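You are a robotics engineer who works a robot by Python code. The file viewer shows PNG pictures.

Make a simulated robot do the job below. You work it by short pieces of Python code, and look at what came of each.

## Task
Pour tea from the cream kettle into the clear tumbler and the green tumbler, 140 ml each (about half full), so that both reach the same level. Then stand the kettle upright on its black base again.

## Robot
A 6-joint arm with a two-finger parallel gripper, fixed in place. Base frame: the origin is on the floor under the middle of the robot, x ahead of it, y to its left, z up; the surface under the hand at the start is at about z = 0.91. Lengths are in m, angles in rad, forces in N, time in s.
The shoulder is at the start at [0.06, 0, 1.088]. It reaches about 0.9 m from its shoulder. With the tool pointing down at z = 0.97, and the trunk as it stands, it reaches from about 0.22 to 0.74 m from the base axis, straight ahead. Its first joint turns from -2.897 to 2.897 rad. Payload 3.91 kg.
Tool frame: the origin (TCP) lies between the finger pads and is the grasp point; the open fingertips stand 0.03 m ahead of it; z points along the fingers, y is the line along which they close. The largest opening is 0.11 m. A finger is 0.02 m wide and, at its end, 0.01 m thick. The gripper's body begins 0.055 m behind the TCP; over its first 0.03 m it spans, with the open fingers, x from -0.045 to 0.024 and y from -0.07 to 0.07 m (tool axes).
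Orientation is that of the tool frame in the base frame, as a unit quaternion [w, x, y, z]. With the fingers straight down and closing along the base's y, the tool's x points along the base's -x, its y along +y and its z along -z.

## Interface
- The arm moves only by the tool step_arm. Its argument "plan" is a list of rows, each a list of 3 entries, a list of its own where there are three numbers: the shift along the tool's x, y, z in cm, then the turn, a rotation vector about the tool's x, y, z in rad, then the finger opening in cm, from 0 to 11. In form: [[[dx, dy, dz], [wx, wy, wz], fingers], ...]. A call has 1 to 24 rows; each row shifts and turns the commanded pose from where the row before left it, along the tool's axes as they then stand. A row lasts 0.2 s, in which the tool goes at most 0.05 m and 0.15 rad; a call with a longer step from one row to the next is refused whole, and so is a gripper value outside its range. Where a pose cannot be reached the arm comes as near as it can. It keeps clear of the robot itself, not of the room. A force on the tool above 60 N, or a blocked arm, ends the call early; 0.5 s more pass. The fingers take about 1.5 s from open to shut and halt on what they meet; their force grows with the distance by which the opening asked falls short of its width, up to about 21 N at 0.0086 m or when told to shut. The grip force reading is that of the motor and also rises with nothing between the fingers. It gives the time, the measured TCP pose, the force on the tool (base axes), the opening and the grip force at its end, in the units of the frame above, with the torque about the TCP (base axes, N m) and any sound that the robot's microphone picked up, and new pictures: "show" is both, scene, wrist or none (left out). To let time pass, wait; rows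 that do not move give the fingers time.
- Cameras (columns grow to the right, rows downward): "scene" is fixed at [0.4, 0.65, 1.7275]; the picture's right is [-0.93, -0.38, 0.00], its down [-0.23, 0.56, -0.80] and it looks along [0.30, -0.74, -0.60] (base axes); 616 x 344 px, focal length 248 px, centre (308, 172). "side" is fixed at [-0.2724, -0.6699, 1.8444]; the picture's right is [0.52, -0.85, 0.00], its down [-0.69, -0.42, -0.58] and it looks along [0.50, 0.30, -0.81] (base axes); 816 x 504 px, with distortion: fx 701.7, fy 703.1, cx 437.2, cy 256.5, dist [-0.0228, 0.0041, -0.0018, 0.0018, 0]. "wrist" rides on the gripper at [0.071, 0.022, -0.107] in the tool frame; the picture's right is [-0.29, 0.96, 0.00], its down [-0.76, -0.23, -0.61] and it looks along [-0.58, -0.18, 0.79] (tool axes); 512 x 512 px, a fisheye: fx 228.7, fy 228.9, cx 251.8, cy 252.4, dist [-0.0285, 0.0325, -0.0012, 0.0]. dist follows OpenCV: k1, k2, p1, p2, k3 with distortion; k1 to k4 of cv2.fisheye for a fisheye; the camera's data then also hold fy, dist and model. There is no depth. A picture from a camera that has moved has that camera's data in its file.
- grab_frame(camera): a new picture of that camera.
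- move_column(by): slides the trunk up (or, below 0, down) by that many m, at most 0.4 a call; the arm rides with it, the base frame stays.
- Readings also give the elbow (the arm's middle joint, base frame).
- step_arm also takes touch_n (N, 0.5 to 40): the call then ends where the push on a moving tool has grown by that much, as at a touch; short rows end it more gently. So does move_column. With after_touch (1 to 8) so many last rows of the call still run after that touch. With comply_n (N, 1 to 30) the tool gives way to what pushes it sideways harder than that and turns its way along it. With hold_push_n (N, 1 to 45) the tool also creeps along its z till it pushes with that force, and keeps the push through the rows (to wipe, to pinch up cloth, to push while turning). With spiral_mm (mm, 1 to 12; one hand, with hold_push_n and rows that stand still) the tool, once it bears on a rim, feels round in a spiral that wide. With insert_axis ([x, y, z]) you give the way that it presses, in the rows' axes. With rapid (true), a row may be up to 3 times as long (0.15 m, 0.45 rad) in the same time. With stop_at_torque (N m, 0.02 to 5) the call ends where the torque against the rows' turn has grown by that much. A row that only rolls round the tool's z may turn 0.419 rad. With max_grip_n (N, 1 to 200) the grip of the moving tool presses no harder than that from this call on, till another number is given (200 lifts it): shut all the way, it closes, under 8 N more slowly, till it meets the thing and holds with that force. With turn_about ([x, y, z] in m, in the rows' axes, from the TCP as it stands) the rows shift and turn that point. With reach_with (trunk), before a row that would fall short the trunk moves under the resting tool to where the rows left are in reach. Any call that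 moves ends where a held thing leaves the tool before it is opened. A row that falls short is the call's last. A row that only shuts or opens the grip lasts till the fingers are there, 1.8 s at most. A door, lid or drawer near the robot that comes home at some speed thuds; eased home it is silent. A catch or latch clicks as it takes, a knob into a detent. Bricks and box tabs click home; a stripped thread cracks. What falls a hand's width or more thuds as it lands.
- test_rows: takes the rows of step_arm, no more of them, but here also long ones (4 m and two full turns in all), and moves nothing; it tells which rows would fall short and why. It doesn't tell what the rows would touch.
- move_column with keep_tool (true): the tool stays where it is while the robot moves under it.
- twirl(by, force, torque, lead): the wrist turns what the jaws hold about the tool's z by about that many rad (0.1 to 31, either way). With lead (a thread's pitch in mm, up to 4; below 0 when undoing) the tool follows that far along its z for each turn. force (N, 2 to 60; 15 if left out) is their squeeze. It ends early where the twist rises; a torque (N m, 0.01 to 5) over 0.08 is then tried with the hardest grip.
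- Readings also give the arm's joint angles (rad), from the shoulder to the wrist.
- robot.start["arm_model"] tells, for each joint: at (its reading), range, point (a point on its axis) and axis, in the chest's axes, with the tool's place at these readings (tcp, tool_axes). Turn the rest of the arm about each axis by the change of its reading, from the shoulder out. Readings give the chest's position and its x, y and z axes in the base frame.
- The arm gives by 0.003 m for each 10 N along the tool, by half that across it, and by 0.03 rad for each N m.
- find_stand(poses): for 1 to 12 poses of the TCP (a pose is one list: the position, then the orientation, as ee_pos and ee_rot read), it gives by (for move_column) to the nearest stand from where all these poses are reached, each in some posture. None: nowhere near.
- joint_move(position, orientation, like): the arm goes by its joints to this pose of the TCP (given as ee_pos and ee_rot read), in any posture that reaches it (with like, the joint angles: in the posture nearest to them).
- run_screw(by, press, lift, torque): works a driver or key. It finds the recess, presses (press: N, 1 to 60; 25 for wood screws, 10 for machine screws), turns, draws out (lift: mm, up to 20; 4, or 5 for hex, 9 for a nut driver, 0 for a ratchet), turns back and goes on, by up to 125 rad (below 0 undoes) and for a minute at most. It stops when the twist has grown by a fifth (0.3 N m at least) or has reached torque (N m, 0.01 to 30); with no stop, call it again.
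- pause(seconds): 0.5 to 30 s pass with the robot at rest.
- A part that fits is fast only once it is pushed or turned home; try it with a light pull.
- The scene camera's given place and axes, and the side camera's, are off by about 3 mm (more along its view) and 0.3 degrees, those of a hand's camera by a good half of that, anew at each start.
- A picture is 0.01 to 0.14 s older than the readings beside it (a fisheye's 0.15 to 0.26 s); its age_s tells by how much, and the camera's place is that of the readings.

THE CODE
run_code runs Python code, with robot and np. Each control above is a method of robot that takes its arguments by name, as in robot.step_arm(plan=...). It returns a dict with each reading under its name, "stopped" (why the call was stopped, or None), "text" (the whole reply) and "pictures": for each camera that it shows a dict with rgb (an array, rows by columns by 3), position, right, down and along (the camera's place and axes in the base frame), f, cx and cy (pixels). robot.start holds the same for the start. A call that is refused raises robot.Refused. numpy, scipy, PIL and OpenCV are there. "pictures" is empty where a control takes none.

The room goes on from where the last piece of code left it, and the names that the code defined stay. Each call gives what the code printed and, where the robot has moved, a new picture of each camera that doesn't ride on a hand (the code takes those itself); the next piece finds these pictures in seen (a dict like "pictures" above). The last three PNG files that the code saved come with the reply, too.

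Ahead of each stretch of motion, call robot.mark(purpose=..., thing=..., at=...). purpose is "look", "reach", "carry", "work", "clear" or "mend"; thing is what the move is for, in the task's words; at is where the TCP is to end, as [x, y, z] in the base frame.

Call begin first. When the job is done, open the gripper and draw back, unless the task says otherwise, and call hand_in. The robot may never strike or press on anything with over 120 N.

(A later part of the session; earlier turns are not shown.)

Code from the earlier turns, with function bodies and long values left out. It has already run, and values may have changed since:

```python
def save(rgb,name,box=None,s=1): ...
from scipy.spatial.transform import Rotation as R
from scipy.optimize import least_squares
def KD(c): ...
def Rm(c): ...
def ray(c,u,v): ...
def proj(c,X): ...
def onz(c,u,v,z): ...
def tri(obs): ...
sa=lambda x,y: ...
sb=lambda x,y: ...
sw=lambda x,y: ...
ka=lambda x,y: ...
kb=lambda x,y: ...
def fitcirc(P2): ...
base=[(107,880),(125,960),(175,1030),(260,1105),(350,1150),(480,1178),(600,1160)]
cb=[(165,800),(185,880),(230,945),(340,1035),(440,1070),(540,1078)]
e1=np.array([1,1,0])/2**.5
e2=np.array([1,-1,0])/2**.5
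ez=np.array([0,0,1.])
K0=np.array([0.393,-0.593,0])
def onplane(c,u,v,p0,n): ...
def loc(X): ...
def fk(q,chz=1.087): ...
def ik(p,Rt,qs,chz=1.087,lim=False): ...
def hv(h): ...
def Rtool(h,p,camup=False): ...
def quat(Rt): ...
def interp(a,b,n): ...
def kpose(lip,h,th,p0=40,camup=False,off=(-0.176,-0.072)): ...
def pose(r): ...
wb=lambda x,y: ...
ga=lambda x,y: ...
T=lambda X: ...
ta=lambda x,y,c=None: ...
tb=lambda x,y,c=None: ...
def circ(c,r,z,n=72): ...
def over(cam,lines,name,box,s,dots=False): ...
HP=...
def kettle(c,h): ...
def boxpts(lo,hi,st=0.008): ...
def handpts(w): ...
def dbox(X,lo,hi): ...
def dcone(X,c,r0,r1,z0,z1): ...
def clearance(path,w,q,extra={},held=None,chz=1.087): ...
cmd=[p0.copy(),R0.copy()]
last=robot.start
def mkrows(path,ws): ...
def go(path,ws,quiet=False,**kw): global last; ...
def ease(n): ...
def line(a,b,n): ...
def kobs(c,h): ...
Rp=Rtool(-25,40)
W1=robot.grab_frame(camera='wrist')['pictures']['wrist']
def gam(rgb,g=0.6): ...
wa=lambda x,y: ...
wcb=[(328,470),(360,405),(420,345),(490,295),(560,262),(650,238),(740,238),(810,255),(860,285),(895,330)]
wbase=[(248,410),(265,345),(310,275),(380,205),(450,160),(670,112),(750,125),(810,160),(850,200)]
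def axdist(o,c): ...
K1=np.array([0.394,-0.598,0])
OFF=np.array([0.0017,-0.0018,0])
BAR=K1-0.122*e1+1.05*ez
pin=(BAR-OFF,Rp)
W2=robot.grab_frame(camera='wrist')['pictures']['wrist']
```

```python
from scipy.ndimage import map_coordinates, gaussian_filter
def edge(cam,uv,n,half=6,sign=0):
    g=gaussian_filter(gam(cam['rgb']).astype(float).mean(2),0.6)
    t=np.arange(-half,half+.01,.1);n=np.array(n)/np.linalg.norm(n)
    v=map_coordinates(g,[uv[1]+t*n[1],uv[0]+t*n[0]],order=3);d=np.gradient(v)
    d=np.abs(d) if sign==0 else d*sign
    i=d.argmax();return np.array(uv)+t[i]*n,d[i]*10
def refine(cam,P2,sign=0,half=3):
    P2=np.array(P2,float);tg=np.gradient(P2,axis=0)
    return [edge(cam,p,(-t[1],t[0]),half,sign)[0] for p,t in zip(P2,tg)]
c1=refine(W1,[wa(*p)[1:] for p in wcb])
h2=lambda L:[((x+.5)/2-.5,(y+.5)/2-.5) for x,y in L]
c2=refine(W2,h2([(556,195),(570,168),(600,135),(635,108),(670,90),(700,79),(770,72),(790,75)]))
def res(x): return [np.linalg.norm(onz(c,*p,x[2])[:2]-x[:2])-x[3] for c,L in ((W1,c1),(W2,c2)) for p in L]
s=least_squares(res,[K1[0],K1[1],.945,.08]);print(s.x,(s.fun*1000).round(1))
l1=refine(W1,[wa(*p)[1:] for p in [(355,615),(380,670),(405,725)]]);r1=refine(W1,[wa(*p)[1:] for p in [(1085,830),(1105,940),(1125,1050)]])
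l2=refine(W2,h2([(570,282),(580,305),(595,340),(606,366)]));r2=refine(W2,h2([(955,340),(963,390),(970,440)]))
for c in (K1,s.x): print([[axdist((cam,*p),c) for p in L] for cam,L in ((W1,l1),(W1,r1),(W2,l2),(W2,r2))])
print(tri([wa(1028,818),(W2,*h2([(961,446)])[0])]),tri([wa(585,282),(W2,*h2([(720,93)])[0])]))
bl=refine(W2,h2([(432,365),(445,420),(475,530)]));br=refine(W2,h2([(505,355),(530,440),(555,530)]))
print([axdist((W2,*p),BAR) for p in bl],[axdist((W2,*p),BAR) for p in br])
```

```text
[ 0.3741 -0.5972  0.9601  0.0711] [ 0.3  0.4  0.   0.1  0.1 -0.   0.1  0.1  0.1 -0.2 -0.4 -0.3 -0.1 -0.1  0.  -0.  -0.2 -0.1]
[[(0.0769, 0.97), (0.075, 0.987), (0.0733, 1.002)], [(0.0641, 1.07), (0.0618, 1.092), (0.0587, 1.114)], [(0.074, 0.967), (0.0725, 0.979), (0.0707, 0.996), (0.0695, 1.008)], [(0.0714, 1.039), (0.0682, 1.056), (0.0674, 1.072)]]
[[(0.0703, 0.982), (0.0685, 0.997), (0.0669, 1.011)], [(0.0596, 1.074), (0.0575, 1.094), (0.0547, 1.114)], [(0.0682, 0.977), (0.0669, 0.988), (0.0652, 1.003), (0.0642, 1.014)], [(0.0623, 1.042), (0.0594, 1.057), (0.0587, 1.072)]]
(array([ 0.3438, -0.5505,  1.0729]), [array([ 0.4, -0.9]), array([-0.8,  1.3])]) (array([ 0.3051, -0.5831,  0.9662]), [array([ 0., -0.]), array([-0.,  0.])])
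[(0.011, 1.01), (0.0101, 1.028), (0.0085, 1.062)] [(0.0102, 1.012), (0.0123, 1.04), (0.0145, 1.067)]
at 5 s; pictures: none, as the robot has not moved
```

```python
def kobs(c,h):
    hp=np.array([c+a*hv(h)+(z+.002)*ez for a,z in HP]);hp=np.concatenate([np.linspace(a,b,10) for a,b in zip(hp,hp[1:])])
    return dict(body=lambda X:dcone(X,c,.081,.0595,.93,1.13),handle=lambda X:np.linalg.norm(X[:,None]-hp[None],axis=2).min(1)-.011,switch=lambda X:np.linalg.norm(X-(c+0.11*hv(h+120)+.96*ez),axis=1)-.02)
Kc=cmd[0]+0.122*e1;Kc[2]=0;print(Kc)
HG=3
def sw_pose(s): return (Kc-0.122*hv(45+(HG-45)*s)+1.05*ez,Rtool(-25+(HG+25)*s,40))
clearance([sw_pose(s) for s in np.linspace(0,1,12)],0.022,last['joint angles'])
r=go([tuple(cmd)],0.0,max_grip_n=8)
robot.mark(purpose='work',thing='cream kettle (swivel its handle into reach on the base)',at=[float(x) for x in sw_pose(1)[0]])
r=go([sw_pose(s) for s in np.linspace(0,0.3,7)[1:]],0.0,touch_n=10)
W3=robot.grab_frame(camera='wrist')['pictures']['wrist'];S3=robot.grab_frame(camera='side')['pictures']['side']
over(dict(W3,rgb=gam(W3['rgb'])),kettle(K1,45-42*.3)+[circ(K1,0.089,0.917)],'a.png',(0,0,512,512),2,True)
over(S3,kettle(K0,45-42*.3)+[circ(K0,0.089,0.911)],'b.png',(530,140,730,360),5,True)
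```

```text
[ 0.3923 -0.5962  0.    ]
ik ok True max dq 0.05 q [ 1.48  1.03  0.    0.81  0.9   1.37 -1.76] {('palm', 'machine'): 0.016, ('cam', 'green'): 0.033, ('wrist', 'machine'): 0.006, ('fore', 'machine'): 0.009}
clock: 7.3
ee_pos: [0.307, -0.6823, 1.0512]
ee_rot: [0.414, 0.193, 0.885, -0.093]
ft_force: [-1.8, -1.2, 0.2]
mean force: [-0.85, -0.23, 0.18]
wrist_torque: [-0.14, 0.02, 0.0]
grip_width: 0.0244
finger_force: 8.2
joint angles: [1.401, 1.061, 0.0, 0.745, 0.881, 0.958, -1.363]
elbow: [0.11, -0.2975, 1.2921]
joints allow a turn about the tool's z of: [4.363, -1.571]
trunk travel left (down, up): [-0.528, 0.062]
chest position: [0.0005, -0.0026, 1.0868]
chest axes: [[1.0, -0.0001, 0.0002], [0.0001, 1.0, 0.0012], [-0.0002, -0.0012, 1.0]] 
 err mm [0.967 0.167 1.2  ] rot [-0.0058 -0.0012  0.0047]
clock: 9.1
ee_pos: [0.2917, -0.6607, 1.052]
ee_rot: [0.417, 0.131, 0.897, -0.065]
ft_force: [-1.1, -2.3, -0.2]
wrist_torque: [-0.17, 0.14, -0.1]
grip_width: 0.0243
finger_force: 7.5
joint angles: [1.438, 1.047, 0.0, 0.771, 0.906, 1.087, -1.497]
elbow: [0.1012, -0.2971, 1.2956]
joints allow a turn about the tool's z of: [4.363, -1.396]
trunk travel left (down, up): [-0.528, 0.062]
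chest position: [0.0011, -0.0017, 1.0876]
chest axes: [[1.0, 0.0, 0.0001], [0.0, 1.0, 0.0016], [-0.0001, -0.0016, 1.0]] 
 err mm [2.408  0.8709 2.    ] rot [-0.0067  0.0033 -0.0037]
at 9 s; pictures: scene, side, a.png, b.png
```

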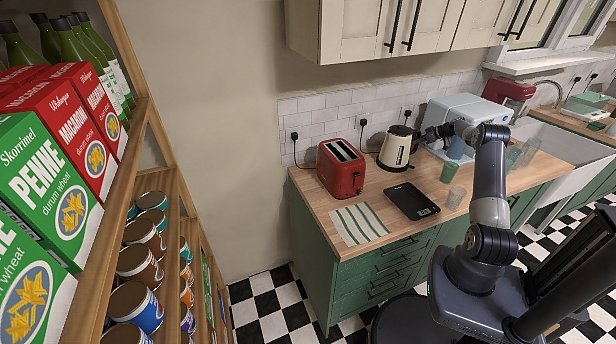

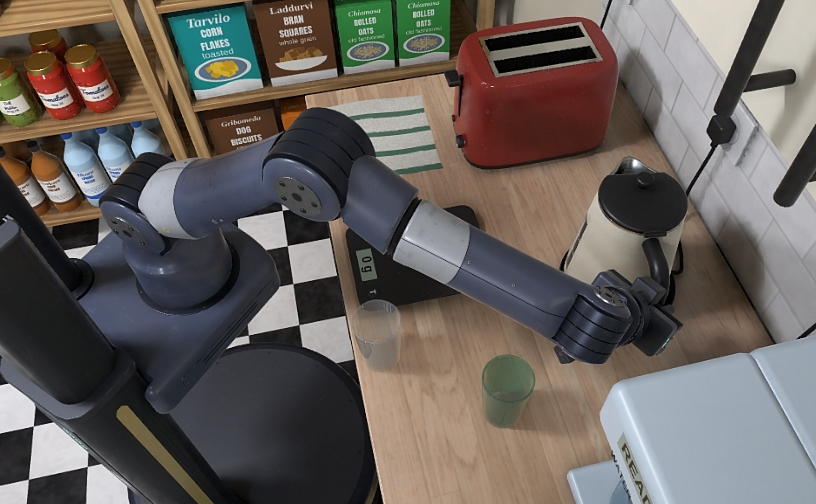

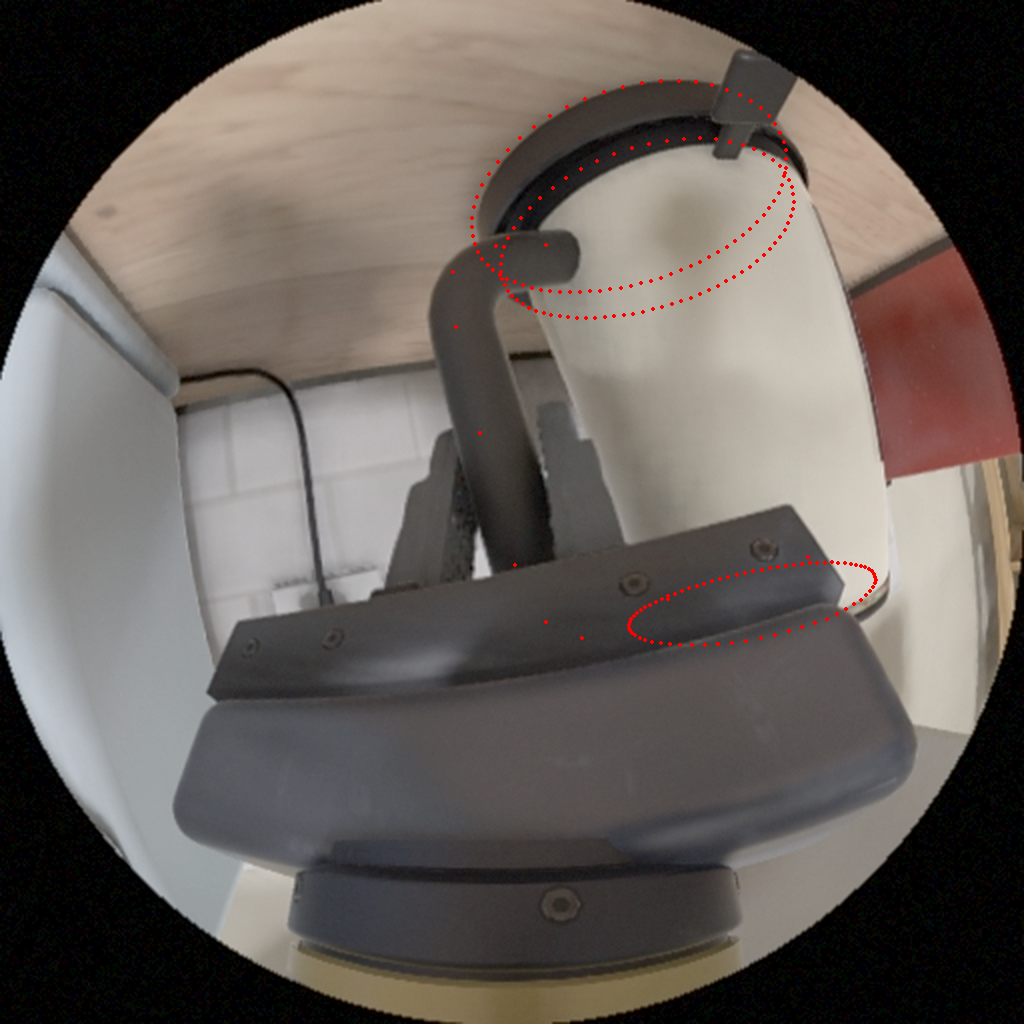

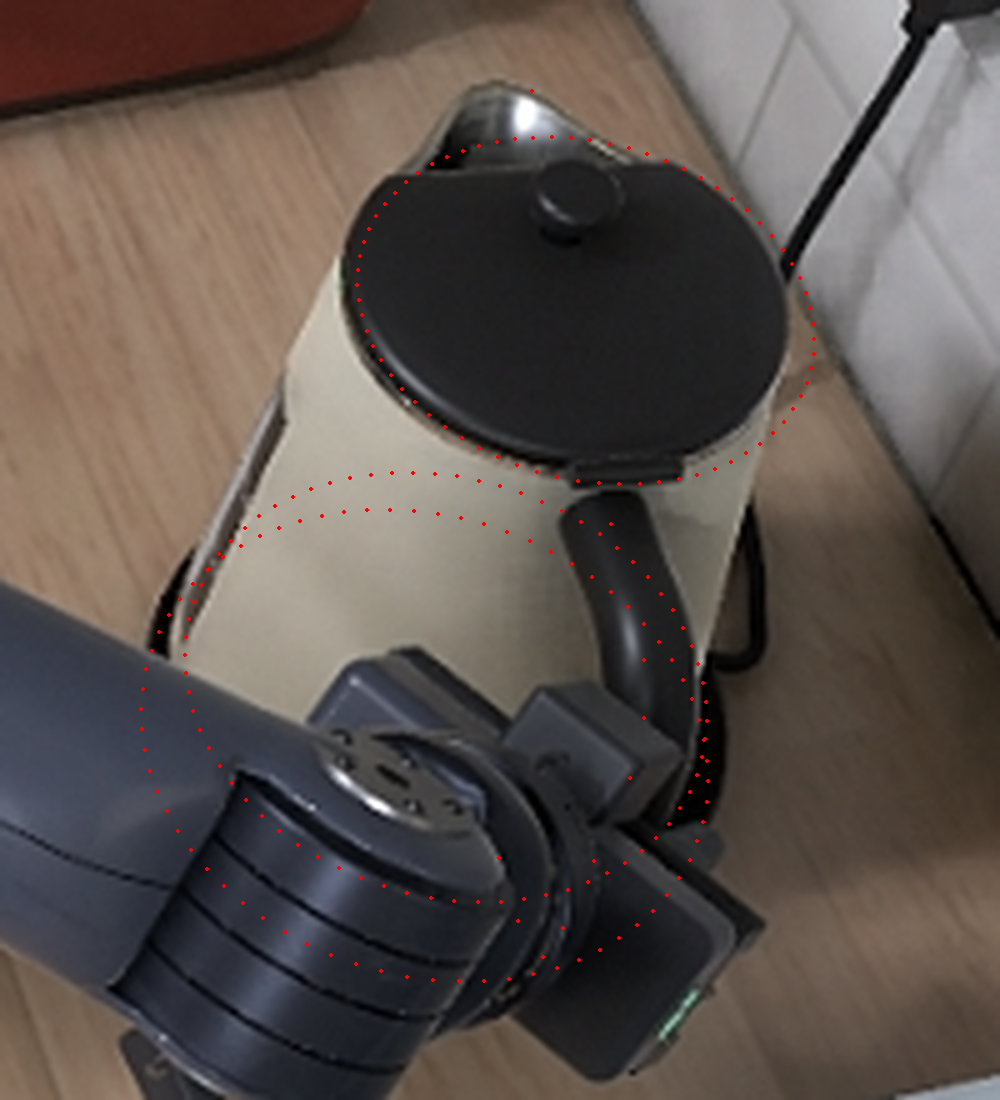

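```python
HG=-4
h0,t0=45-42*.3,-25+28*.3
def sw2(s): return (Kc-0.122*hv(h0+(HG-2-h0)*s)+1.05*ez,Rtool(t0+(HG-2-t0)*s,40))
path=[sw2(s) for s in np.linspace(0,1,17)[1:]]
clearance(path,0.022,last['joint angles'])
robot.mark(purpose='work',thing='cream kettle (swivel its handle into reach on the base)',at=[float(x) for x in path[-1][0]])
r=go(path,0.0,touch_n=8)
W3=robot.grab_frame(camera='wrist')['pictures']['wrist'];S3=robot.grab_frame(camera='side')['pictures']['side']
over(dict(W3,rgb=gam(W3['rgb'])),kettle(K1,HG)+[circ(K1,0.089,0.917)],'a.png',(0,0,512,512),2,True)
over(S3,kettle(K0,HG)+[circ(K0,0.089,0.911)],'b.png',(530,140,730,360),5,True)
```

```text
ik ok True max dq 0.02 q [ 1.48  0.91  0.    1.04  0.95  1.18 -1.75] {('palm', 'machine'): 0.028, ('cam', 'green'): 0.028, ('wrist', 'machine'): 0.02, ('fore', 'machine'): 0.023}
clock: 12.7
ee_pos: [0.2705, -0.581, 1.0521]
ee_rot: [0.422, 0.048, 0.905, -0.023]
ft_force: [-2.7, -2.9, 0.2]
wrist_torque: [-0.14, 0.09, -0.04]
grip_width: 0.023
finger_force: 7.3
joint angles: [1.471, 0.897, 0.0, 1.056, 0.949, 1.175, -1.752]
elbow: [0.0864, -0.2607, 1.3378]
joints allow a turn about the tool's z of: [4.712, -1.222]
trunk travel left (down, up): [-0.528, 0.062]
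chest position: [0.0007, -0.0013, 1.0876]
chest axes: [[1.0, -0.0001, 0.0004], [0.0001, 1.0, 0.0012], [-0.0004, -0.0012, 1.0]] 
 err mm [-0.4683  2.4475  2.1   ] rot [-0.0011  0.0001 -0.0018]
at 13 s; pictures: scene, side, a.png, b.png
```

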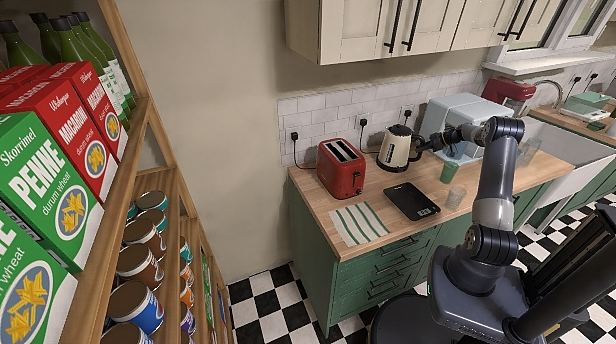

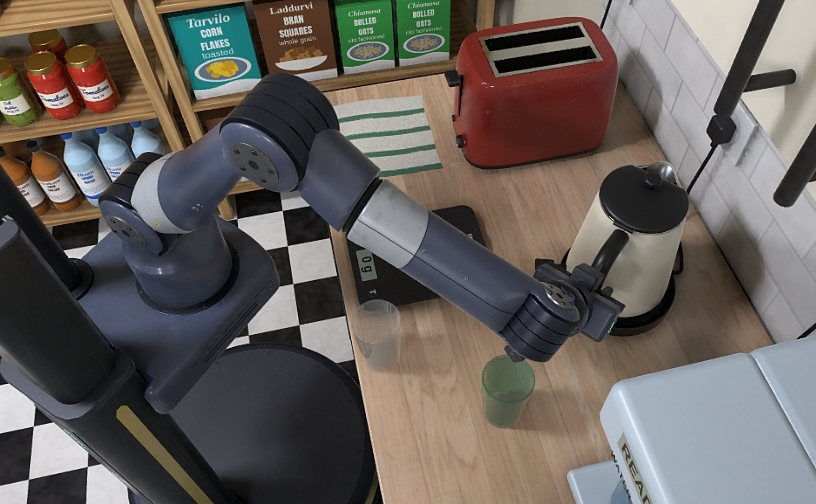

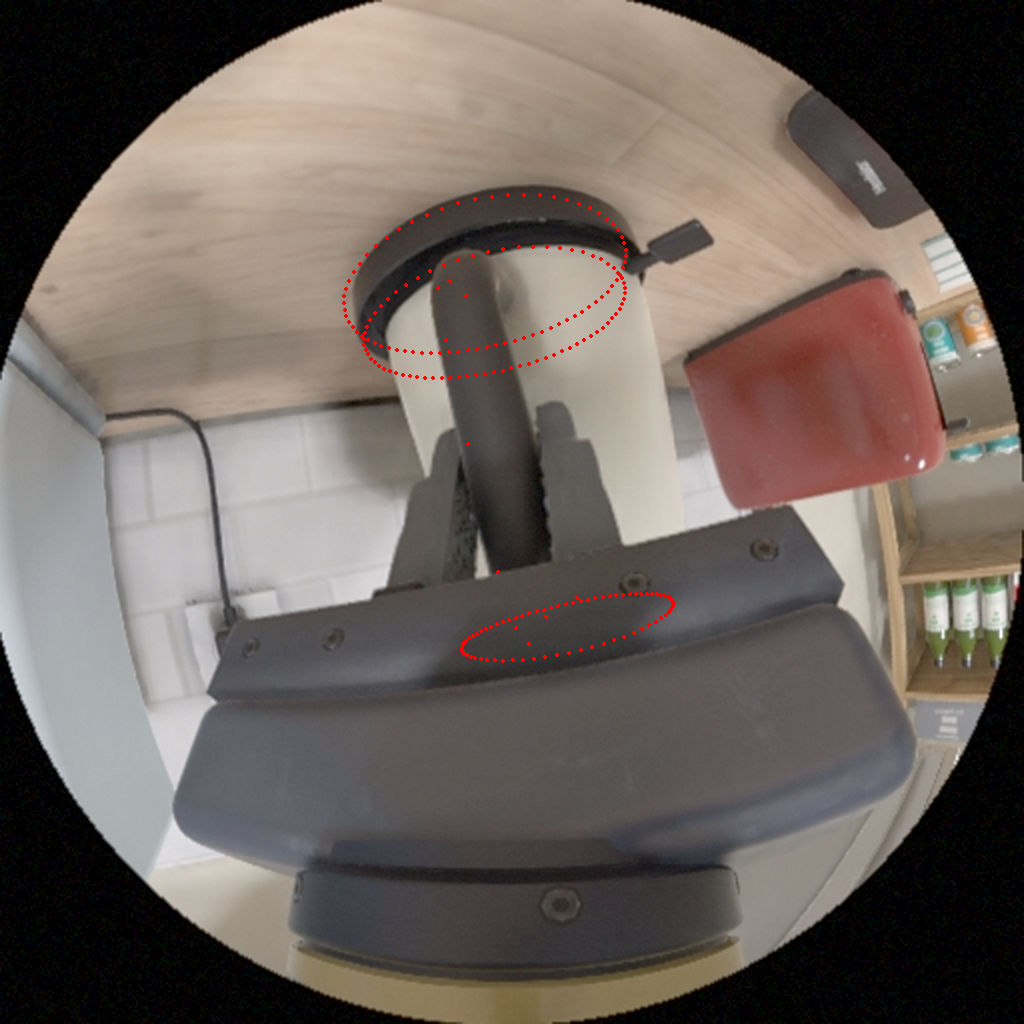

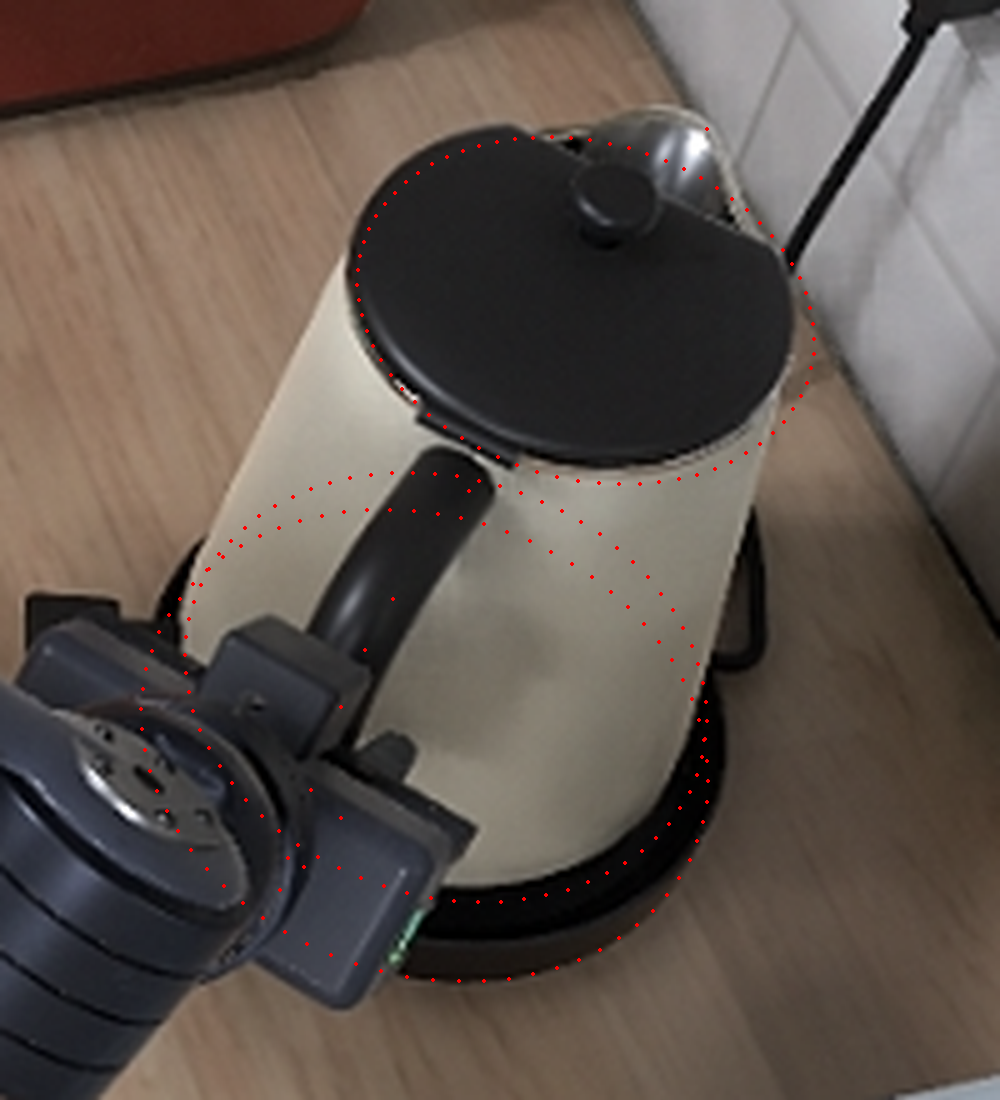

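```python
s5=lambda x,y:(S3,530+(x+.5)/5-.5,140+(y+.5)/5-.5)
A,B=onz(*s5(517,127),1.127),onz(*s5(775,240),1.127);d=B-A;print('chord',np.degrees(np.arctan2(d[1],d[0]))+90,(A+B)/2)
A2,B2=onz(*s5(420,410),1.127),onz(*s5(518,460),1.127);d=(A+B)/2-(A2+B2)/2;print('axis',np.degrees(np.arctan2(d[1],d[0])),(A2+B2)/2+d*0.0618/0.1031)
print(fitcirc([onz(*s5(*p),1.122) for p in [(348,265),(360,335),(390,385),(560,467),(620,467),(700,445),(760,395),(795,310),(375,185),(430,140)]]))
l3=refine(W3,h2([(397,385),(405,420),(418,468)]));r3=refine(W3,h2([(654,340),(668,420),(680,500)]))
print([axdist((W3,*p),K1) for p in l3],[axdist((W3,*p),K1) for p in r3])
pm,Rmm=pose(last)
bl=refine(W3,h2([(436,335),(442,370),(450,410)]));br=refine(W3,h2([(502,325),(512,360),(524,400)]))
print([axdist((W3,*p),pm) for p in bl],[axdist((W3,*p),pm) for p in br])
C3=robot.grab_frame(camera='scene')['pictures']['scene'];save(C3['rgb'],'a.png',(370,110,480,185),10)
```

```text
chord -1.7813043090731497 [ 0.4377 -0.5914  1.127 ]
axis -3.8500361541660877 [ 0.3951 -0.5885  1.127 ]
(array([ 0.3951, -0.5865]), np.float64(0.05991524137815253), array([-2. , -0.4,  1.4,  1.2,  0.3, -0.8, -1.8,  1.2, -0.5,  1.3]))
[(0.0652, 0.97), (0.0629, 0.992), (0.0597, 1.02)] [(0.0857, 0.983), (0.0807, 1.027), (0.076, 1.069)]
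[(0.0105, 1.001), (0.0103, 1.014), (0.0102, 1.027)] [(0.0106, 1.003), (0.0109, 1.016), (0.0115, 1.029)]
at 13 s; pictures: a.png
```

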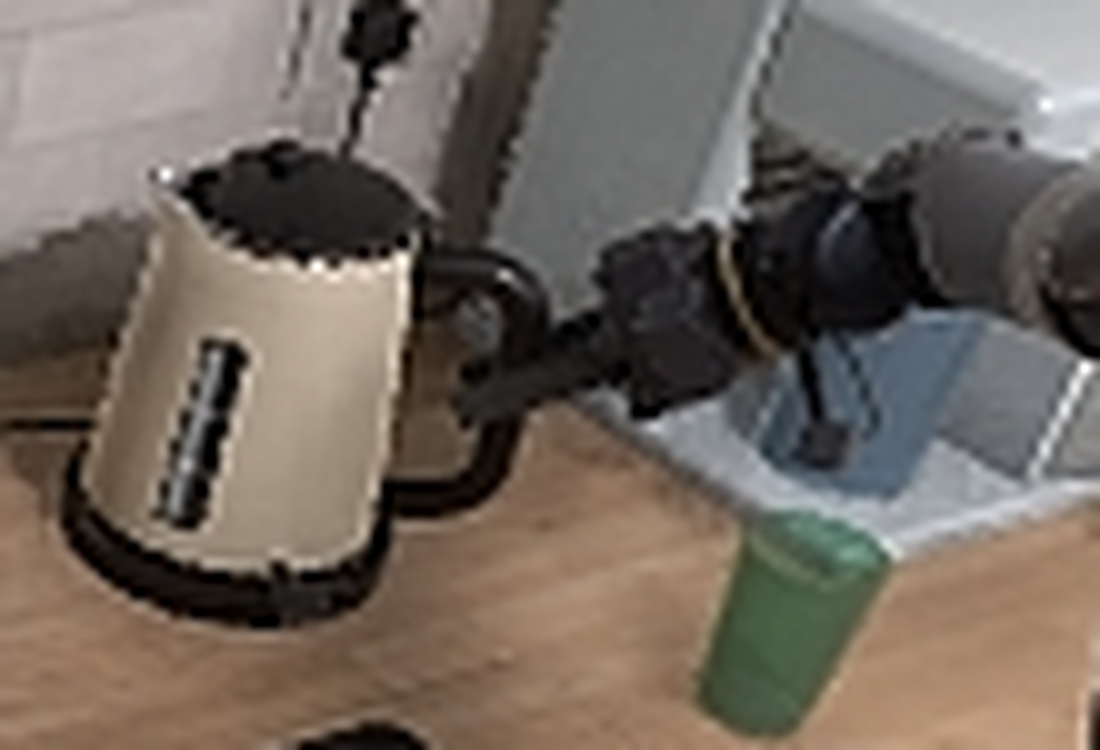

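```python
HG=-3;Rg=Rtool(HG,40)
pg=cmd[0]+0.030*hv(HG)+np.array([0,0.0005,0.001])
robot.mark(purpose='reach',thing='cream kettle handle',at=[float(x) for x in pg])
a=(cmd[0].copy(),cmd[1].copy())
r=go([a],0.032,max_grip_n=200)
path=[(a[0]+(pg-a[0])*s,Rtool(-6+3*min(1,2*s),40)) for s in [.15,.31,.47,.6,.7,.77,.83,.89,.95,1]]
r=go(path,0.032,touch_n=2.5)
W4=robot.grab_frame(camera='wrist')['pictures']['wrist'];S4=robot.grab_frame(camera='side')['pictures']['side'];C4=robot.grab_frame(camera='scene')['pictures']['scene']
K2=np.array([0.395,-0.5875,0])
over(dict(W4,rgb=gam(W4['rgb'])),kettle(K2,HG)+[circ(K0,0.089,0.912)],'a.png',(0,0,512,512),2,True)
over(S4,kettle(K2,HG)+[circ(K0,0.089,0.911)],'b.png',(530,140,730,360),5,True)
save(C4['rgb'],'c.png',(370,110,480,185),10)
```

```text
clock: 14.8
ee_pos: [0.2691, -0.582, 1.0517]
ee_rot: [0.421, 0.045, 0.906, -0.021]
ft_force: [1.0, 0.0, 0.8]
mean force: [-0.33, -0.43, -0.12]
wrist_torque: [0.02, 0.01, 0.03]
grip_width: 0.0321
finger_force: 0.0
joint angles: [1.475, 0.904, 0.0, 1.045, 0.946, 1.187, -1.752]
elbow: [0.0823, -0.2655, 1.3353]
joints allow a turn about the tool's z of: [4.712, -1.222]
trunk travel left (down, up): [-0.528, 0.062]
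chest position: [0.0011, -0.0012, 1.0876]
chest axes: [[1.0, 0.0, 0.0001], [0.0, 1.0, 0.0011], [-0.0001, -0.0011, 1.0]] 
 err mm [-1.8683  1.4475  1.7   ] rot [0.0001 0.0027 0.0054]
clock: 17.1
ee_pos: [0.3012, -0.5828, 1.0537]
ee_rot: [0.424, 0.022, 0.905, -0.01]
ft_force: [0.0, 0.7, -0.3]
wrist_torque: [0.03, 0.0, 0.01]
grip_width: 0.0321
finger_force: 0.0
joint angles: [1.426, 0.934, 0.0, 0.984, 0.937, 1.204, -1.728]
elbow: [0.0981, -0.271, 1.3259]
joints allow a turn about the tool's z of: [4.712, -1.222]
trunk travel left (down, up): [-0.528, 0.062]
chest position: [-0.0012, -0.0014, 1.088]
chest axes: [[1.0, 0.0, 0.0], [0.0, 1.0, 0.001], [0.0, -0.001, 1.0]] 
 err mm [0.2728 1.7176 2.7   ] rot [ 0.0004 -0.0036  0.004 ]
at 17 s; pictures: scene, side, a.png, b.png, c.png
```

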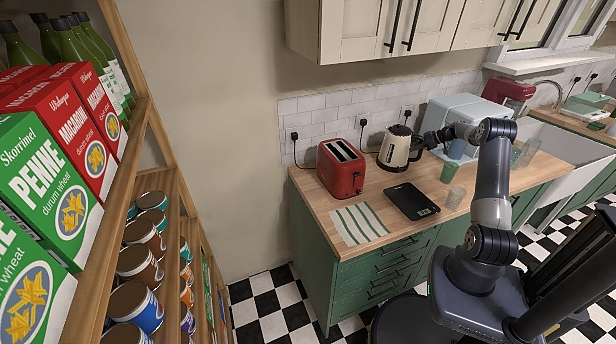

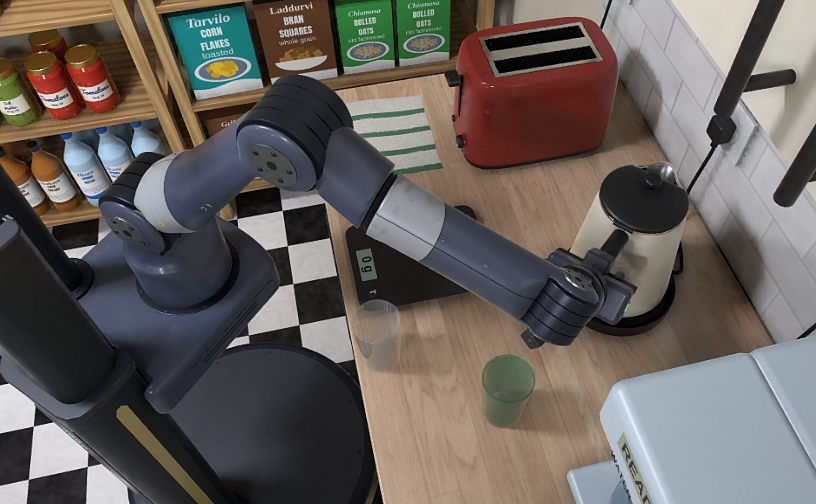

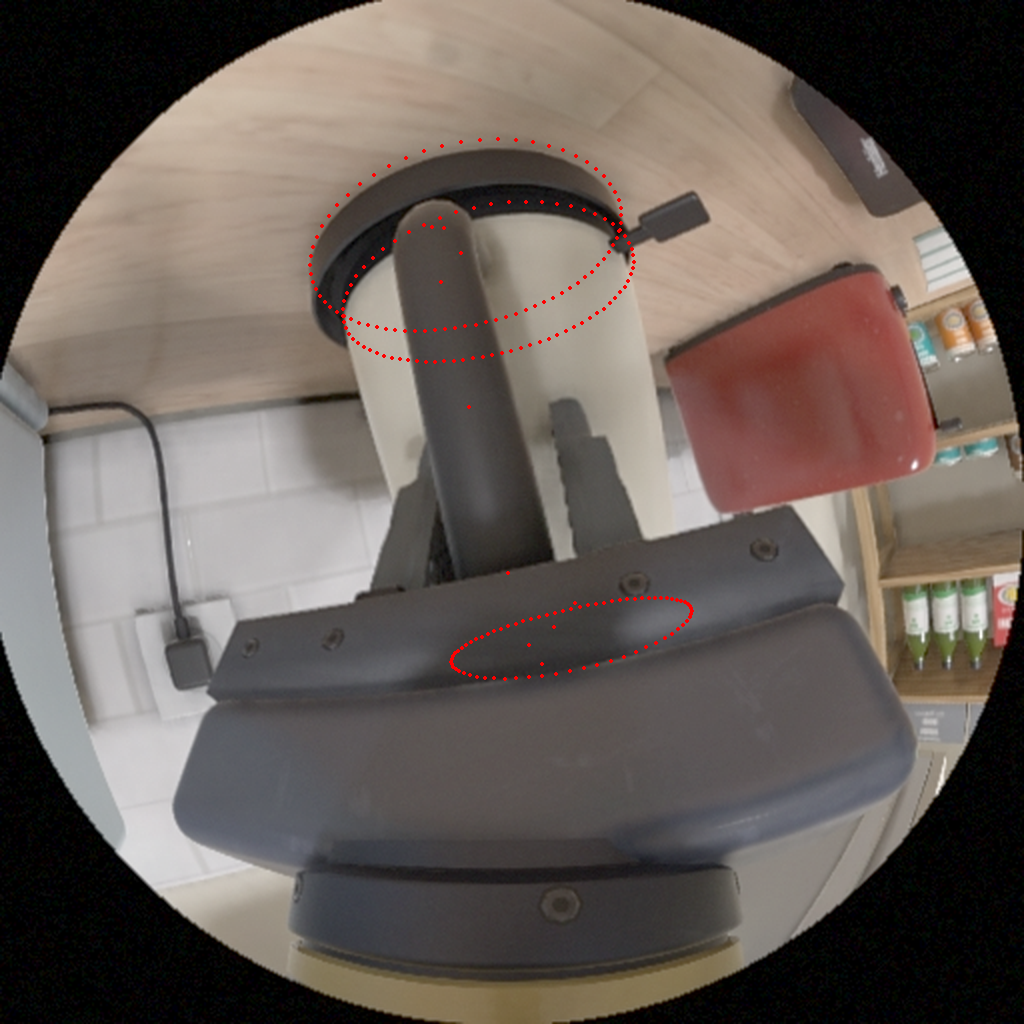

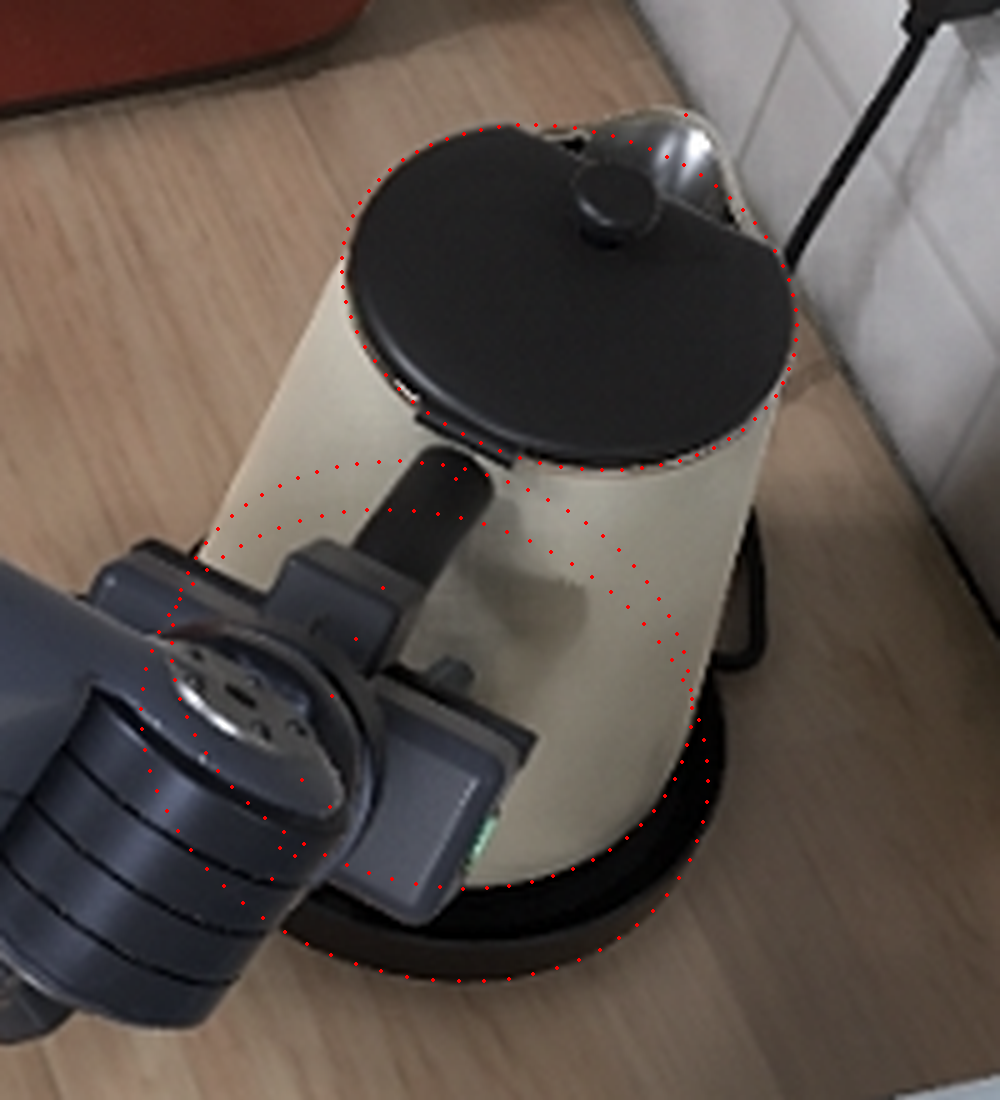

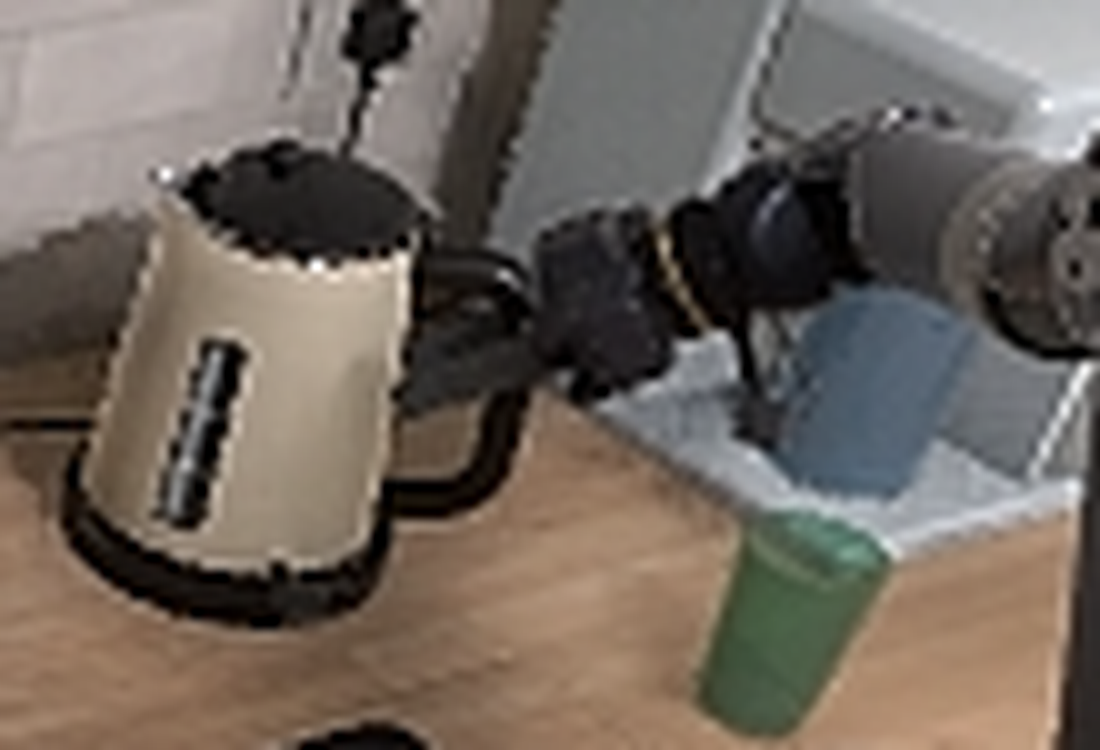

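```python
a=cmd[0].copy()
r=go([(a+hv(HG)*0.001*i,Rg) for i in range(1,7)],0.032,touch_n=2.0)
r=robot.pause(seconds=1.5);print(r['text'])
W4=robot.grab_frame(camera='wrist')['pictures']['wrist'];S4=robot.grab_frame(camera='side')['pictures']['side'];C4=robot.grab_frame(camera='scene')['pictures']['scene']
save(gam(W4['rgb']),'a.png',(140,60,380,310),4)
over(S4,kettle(K2,HG)+[circ(K0,0.089,0.911)],'b.png',(530,140,730,360),5,True)
save(gam(C4['rgb']),'c.png',(370,110,480,185),10)
```

```text
clock: 18.1
ee_pos: [0.3023, -0.5834, 1.0533]
ee_rot: [0.424, 0.021, 0.906, -0.01]
ft_force: [-0.1, 0.0, 0.6]
wrist_torque: [-0.03, 0.03, -0.03]
grip_width: 0.0321
finger_force: 0.0
joint angles: [1.424, 0.937, 0.0, 0.981, 0.937, 1.204, -1.728]
elbow: [0.1012, -0.2756, 1.325]
joints allow a turn about the tool's z of: [4.712, -1.222]
trunk travel left (down, up): [-0.528, 0.062]
chest position: [-0.0013, -0.0014, 1.0881]
chest axes: [[1.0, 0.0, 0.0001], [0.0, 1.0, 0.001], [-0.0001, -0.001, 1.0]]
stopped in row 3: the force on the tool changed by as much as was asked; the commanded pose now lies on the row's line, as far along as the tool got 
 err mm [0. 0. 0.] rot [0. 0. 0.]
clock: 19.6
ee_pos: [0.3023, -0.5834, 1.0533]
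ee_rot: [0.424, 0.021, 0.906, -0.01]
ft_force: [-0.3, -0.3, 0.2]
mean force: [-0.36, -0.4, 0.62]
wrist_torque: [0.05, 0.0, -0.01]
grip_width: 0.0321
finger_force: 0.1
joint angles: [1.424, 0.937, 0.0, 0.981, 0.937, 1.204, -1.728]
elbow: [0.1012, -0.2756, 1.325]
trunk travel left (down, up): [-0.528, 0.062]
chest position: [-0.0013, -0.0014, 1.088]
chest axes: [[1.0, 0.0, 0.0001], [0.0, 1.0, 0.001], [-0.0001, -0.001, 1.0]]
at 20 s; pictures: scene, side, a.png, b.png, c.png
```

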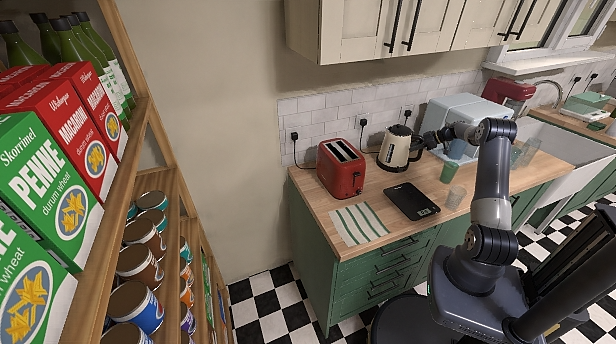

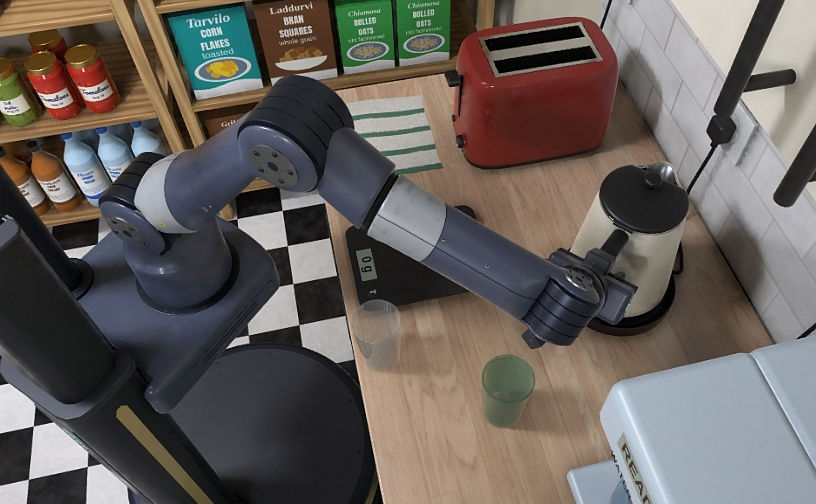

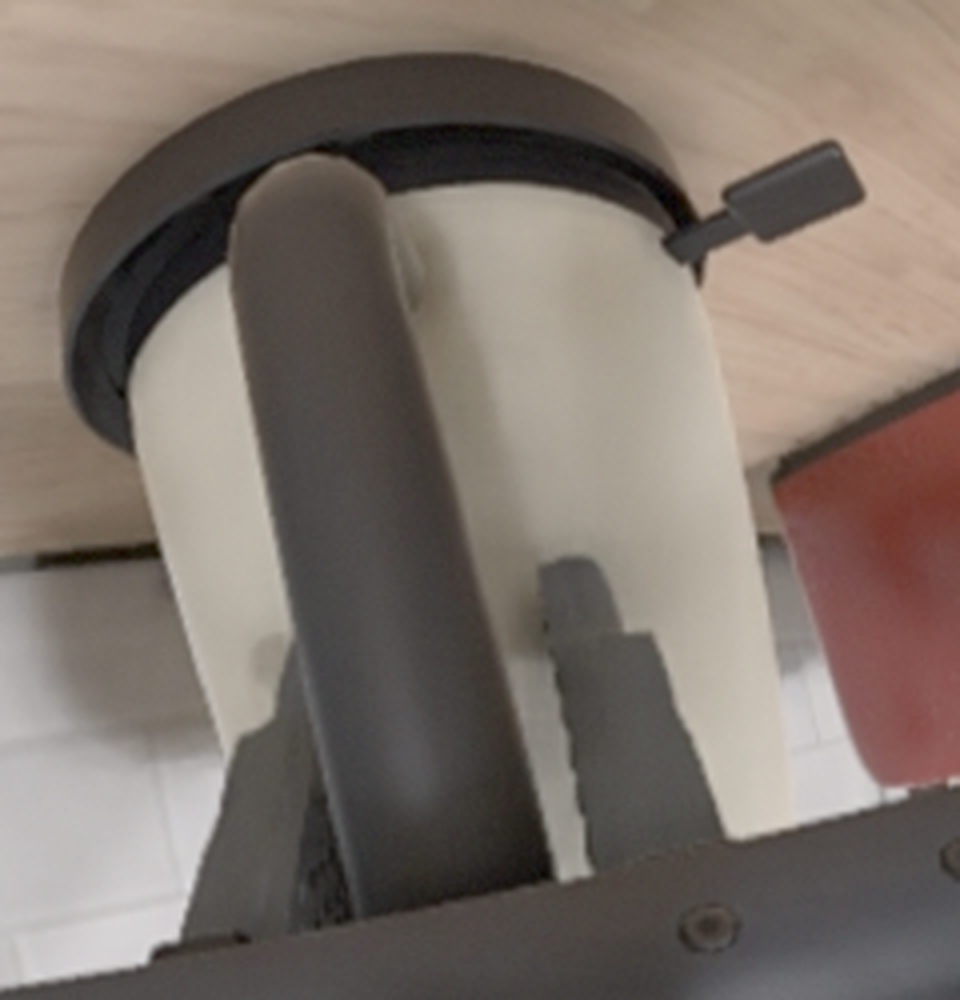

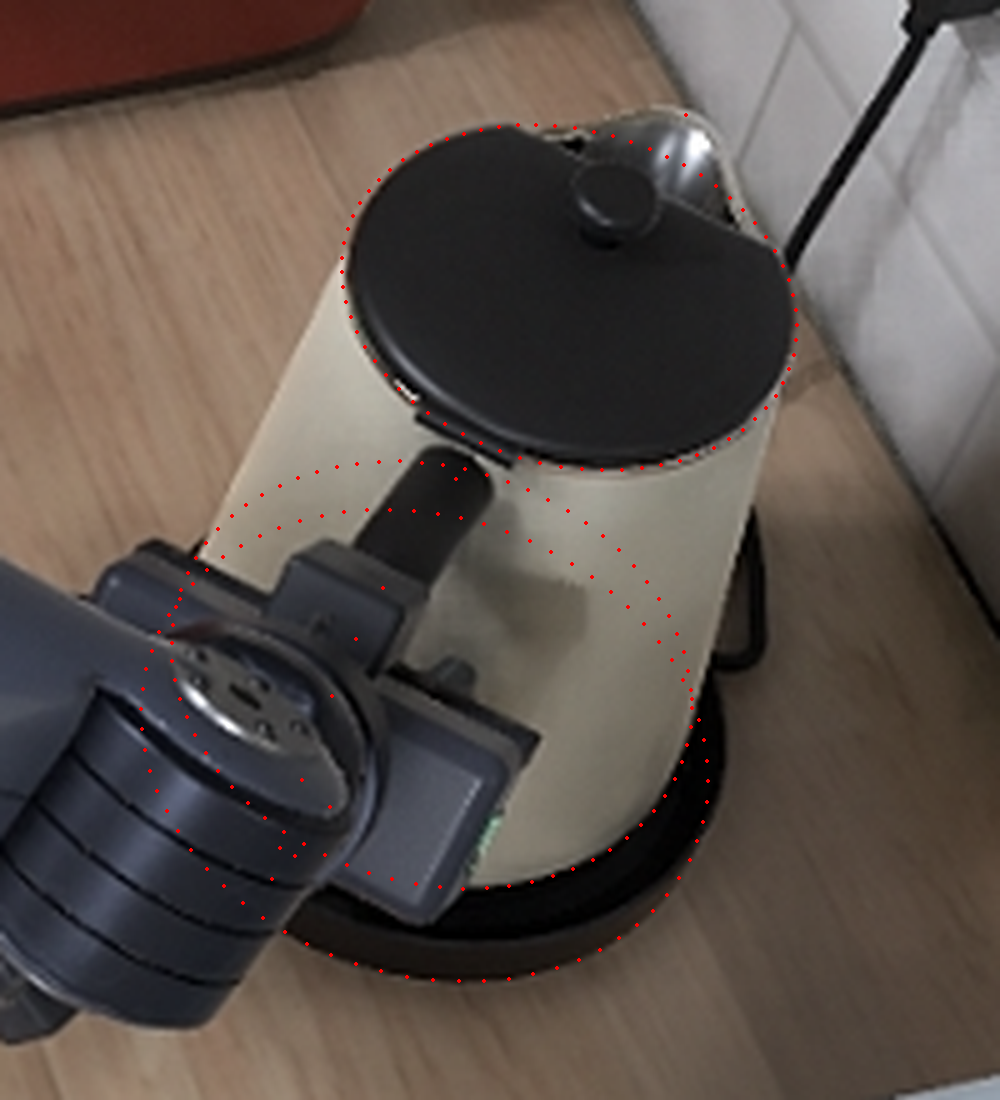

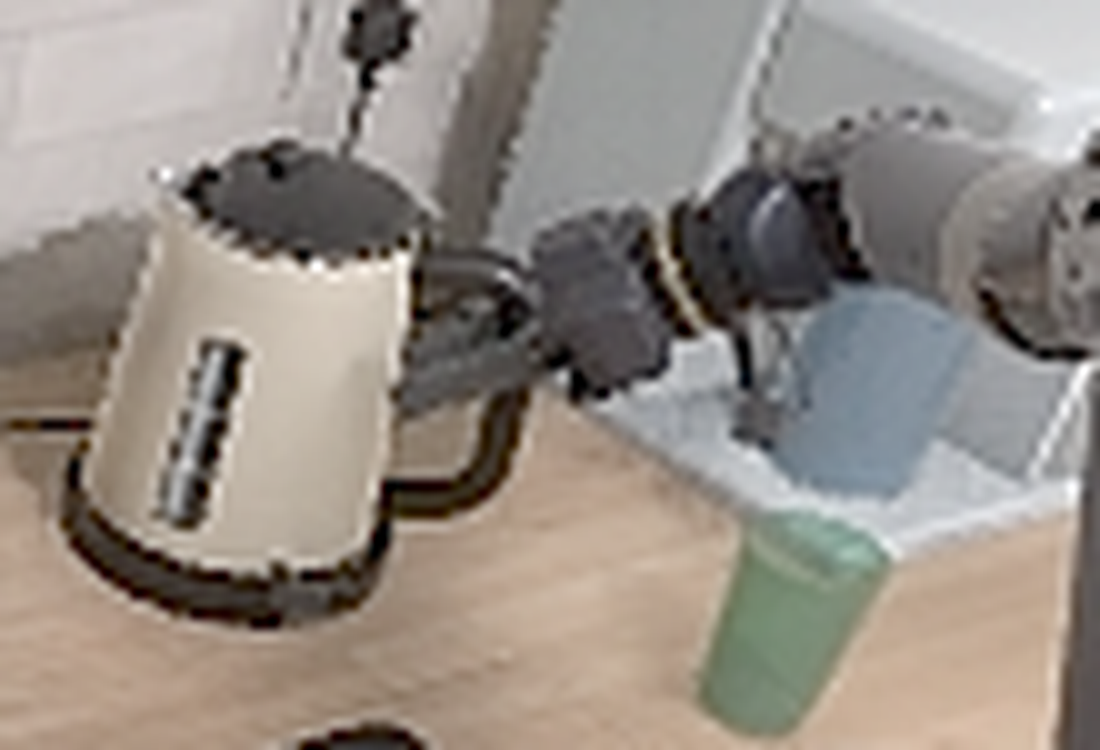

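```python
cmd[:]=[a+hv(HG)*((np.array(last['ee_pos'])-a)@hv(HG)),Rg]
def go(path,ws,quiet=False,**kw):
    global last
    st=tuple(cmd)
    r=robot.step_arm(plan=mkrows(path,ws),**kw);last=r
    pm,Rmm=pose(r)
    if r['stopped']:
        dense=[x for a_,b_ in zip([st]+path,path) for x in interp(a_,b_,40)]
        cmd[:]=min(dense,key=lambda x:np.linalg.norm(x[0]-pm))
    else: cmd[:]=path[-1]
    if not quiet or r['stopped']: print(r['text'],'\n err mm',(pm-cmd[0])*1000,'rot',R.from_matrix(Rmm@cmd[1].T).as_rotvec())
    return r
def pic(c): return robot.grab_frame(camera=c)['pictures'][c]
r=go([tuple(cmd)],0.0,max_grip_n=200)
grip_cmd=(cmd[0].copy(),cmd[1].copy());grip_meas=pose(r)
Wg,Sg,Cg=pic('wrist'),pic('side'),pic('scene')
robot.mark(purpose='carry',thing='cream kettle',at=[float(x) for x in cmd[0]+0.035*ez])
r=go([(grip_cmd[0]+ez*z,Rg) for z in [.002,.005,.009,.014,.02,.026,.031,.035]],0.0)
r=robot.pause(seconds=1.0);print(r['text']);last=r
W5,S5,C5=pic('wrist'),pic('side'),pic('scene')
save(np.hstack([gam(Wg['rgb'])[60:330,130:380],gam(W5['rgb'])[60:330,130:380]]),'a.png',None,3)
over(S5,[x+0.035*ez for x in kettle(K2,HG)]+[circ(K0,0.089,0.911)],'b.png',(530,130,730,350),5,True)
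save(gam(C5['rgb']),'c.png',(370,105,480,180),10)
```

```text
clock: 20.2
ee_pos: [0.3024, -0.5831, 1.0534]
ee_rot: [0.423, 0.022, 0.906, -0.009]
ft_force: [-1.2, 0.9, -0.3]
mean force: [-1.05, -0.2, 0.42]
wrist_torque: [0.0, -0.04, 0.02]
grip_width: 0.0238
finger_force: 20.9
joint angles: [1.424, 0.937, 0.0, 0.981, 0.937, 1.206, -1.726]
elbow: [0.1012, -0.2756, 1.325]
joints allow a turn about the tool's z of: [4.712, -1.222]
trunk travel left (down, up): [-0.528, 0.062]
chest position: [-0.0013, -0.0014, 1.088]
chest axes: [[1.0, 0.0, 0.0001], [0.0, 1.0, 0.001], [-0.0001, -0.001, 1.0]] 
 err mm [0.1622 1.4863 2.4   ] rot [ 0.0023 -0.001   0.0049]
clock: 22.3
ee_pos: [0.3055, -0.5841, 1.0852]
ee_rot: [0.416, 0.022, 0.909, -0.01]
ft_force: [0.3, 0.1, -12.9]
wrist_torque: [-0.01, 0.47, -0.09]
grip_width: 0.0237
finger_force: 21.0
joint angles: [1.417, 0.895, 0.0, 0.944, 0.901, 1.246, -1.651]
elbow: [0.1004, -0.2635, 1.339]
joints allow a turn about the tool's z of: [4.538, -1.222]
trunk travel left (down, up): [-0.528, 0.062]
chest position: [0.0005, -0.0021, 1.087]
chest axes: [[1.0, 0.0, -0.0005], [0.0, 1.0, 0.0017], [0.0005, -0.0017, 1.0]] 
 err mm [ 3.2622  0.4863 -0.8   ] rot [0.0008 0.0143 0.004 ]
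clock: 23.3
ee_pos: [0.303, -0.5832, 1.0881]
ee_rot: [0.422, 0.021, 0.906, -0.01]
ft_force: [-0.6, 0.5, -9.3]
mean force: [0.08, 0.02, -9.67]
wrist_torque: [-0.02, 0.25, -0.03]
grip_width: 0.0237
finger_force: 21.0
joint angles: [1.422, 0.892, 0.0, 0.948, 0.915, 1.248, -1.658]
elbow: [0.0962, -0.2618, 1.3394]
trunk travel left (down, up): [-0.528, 0.062]
chest position: [0.0002, -0.0019, 1.087]
chest axes: [[1.0, 0.0, -0.0002], [0.0, 1.0, 0.0015], [0.0002, -0.0015, 1.0]]
at 23 s; pictures: scene, side, a.png, b.png, c.png
```

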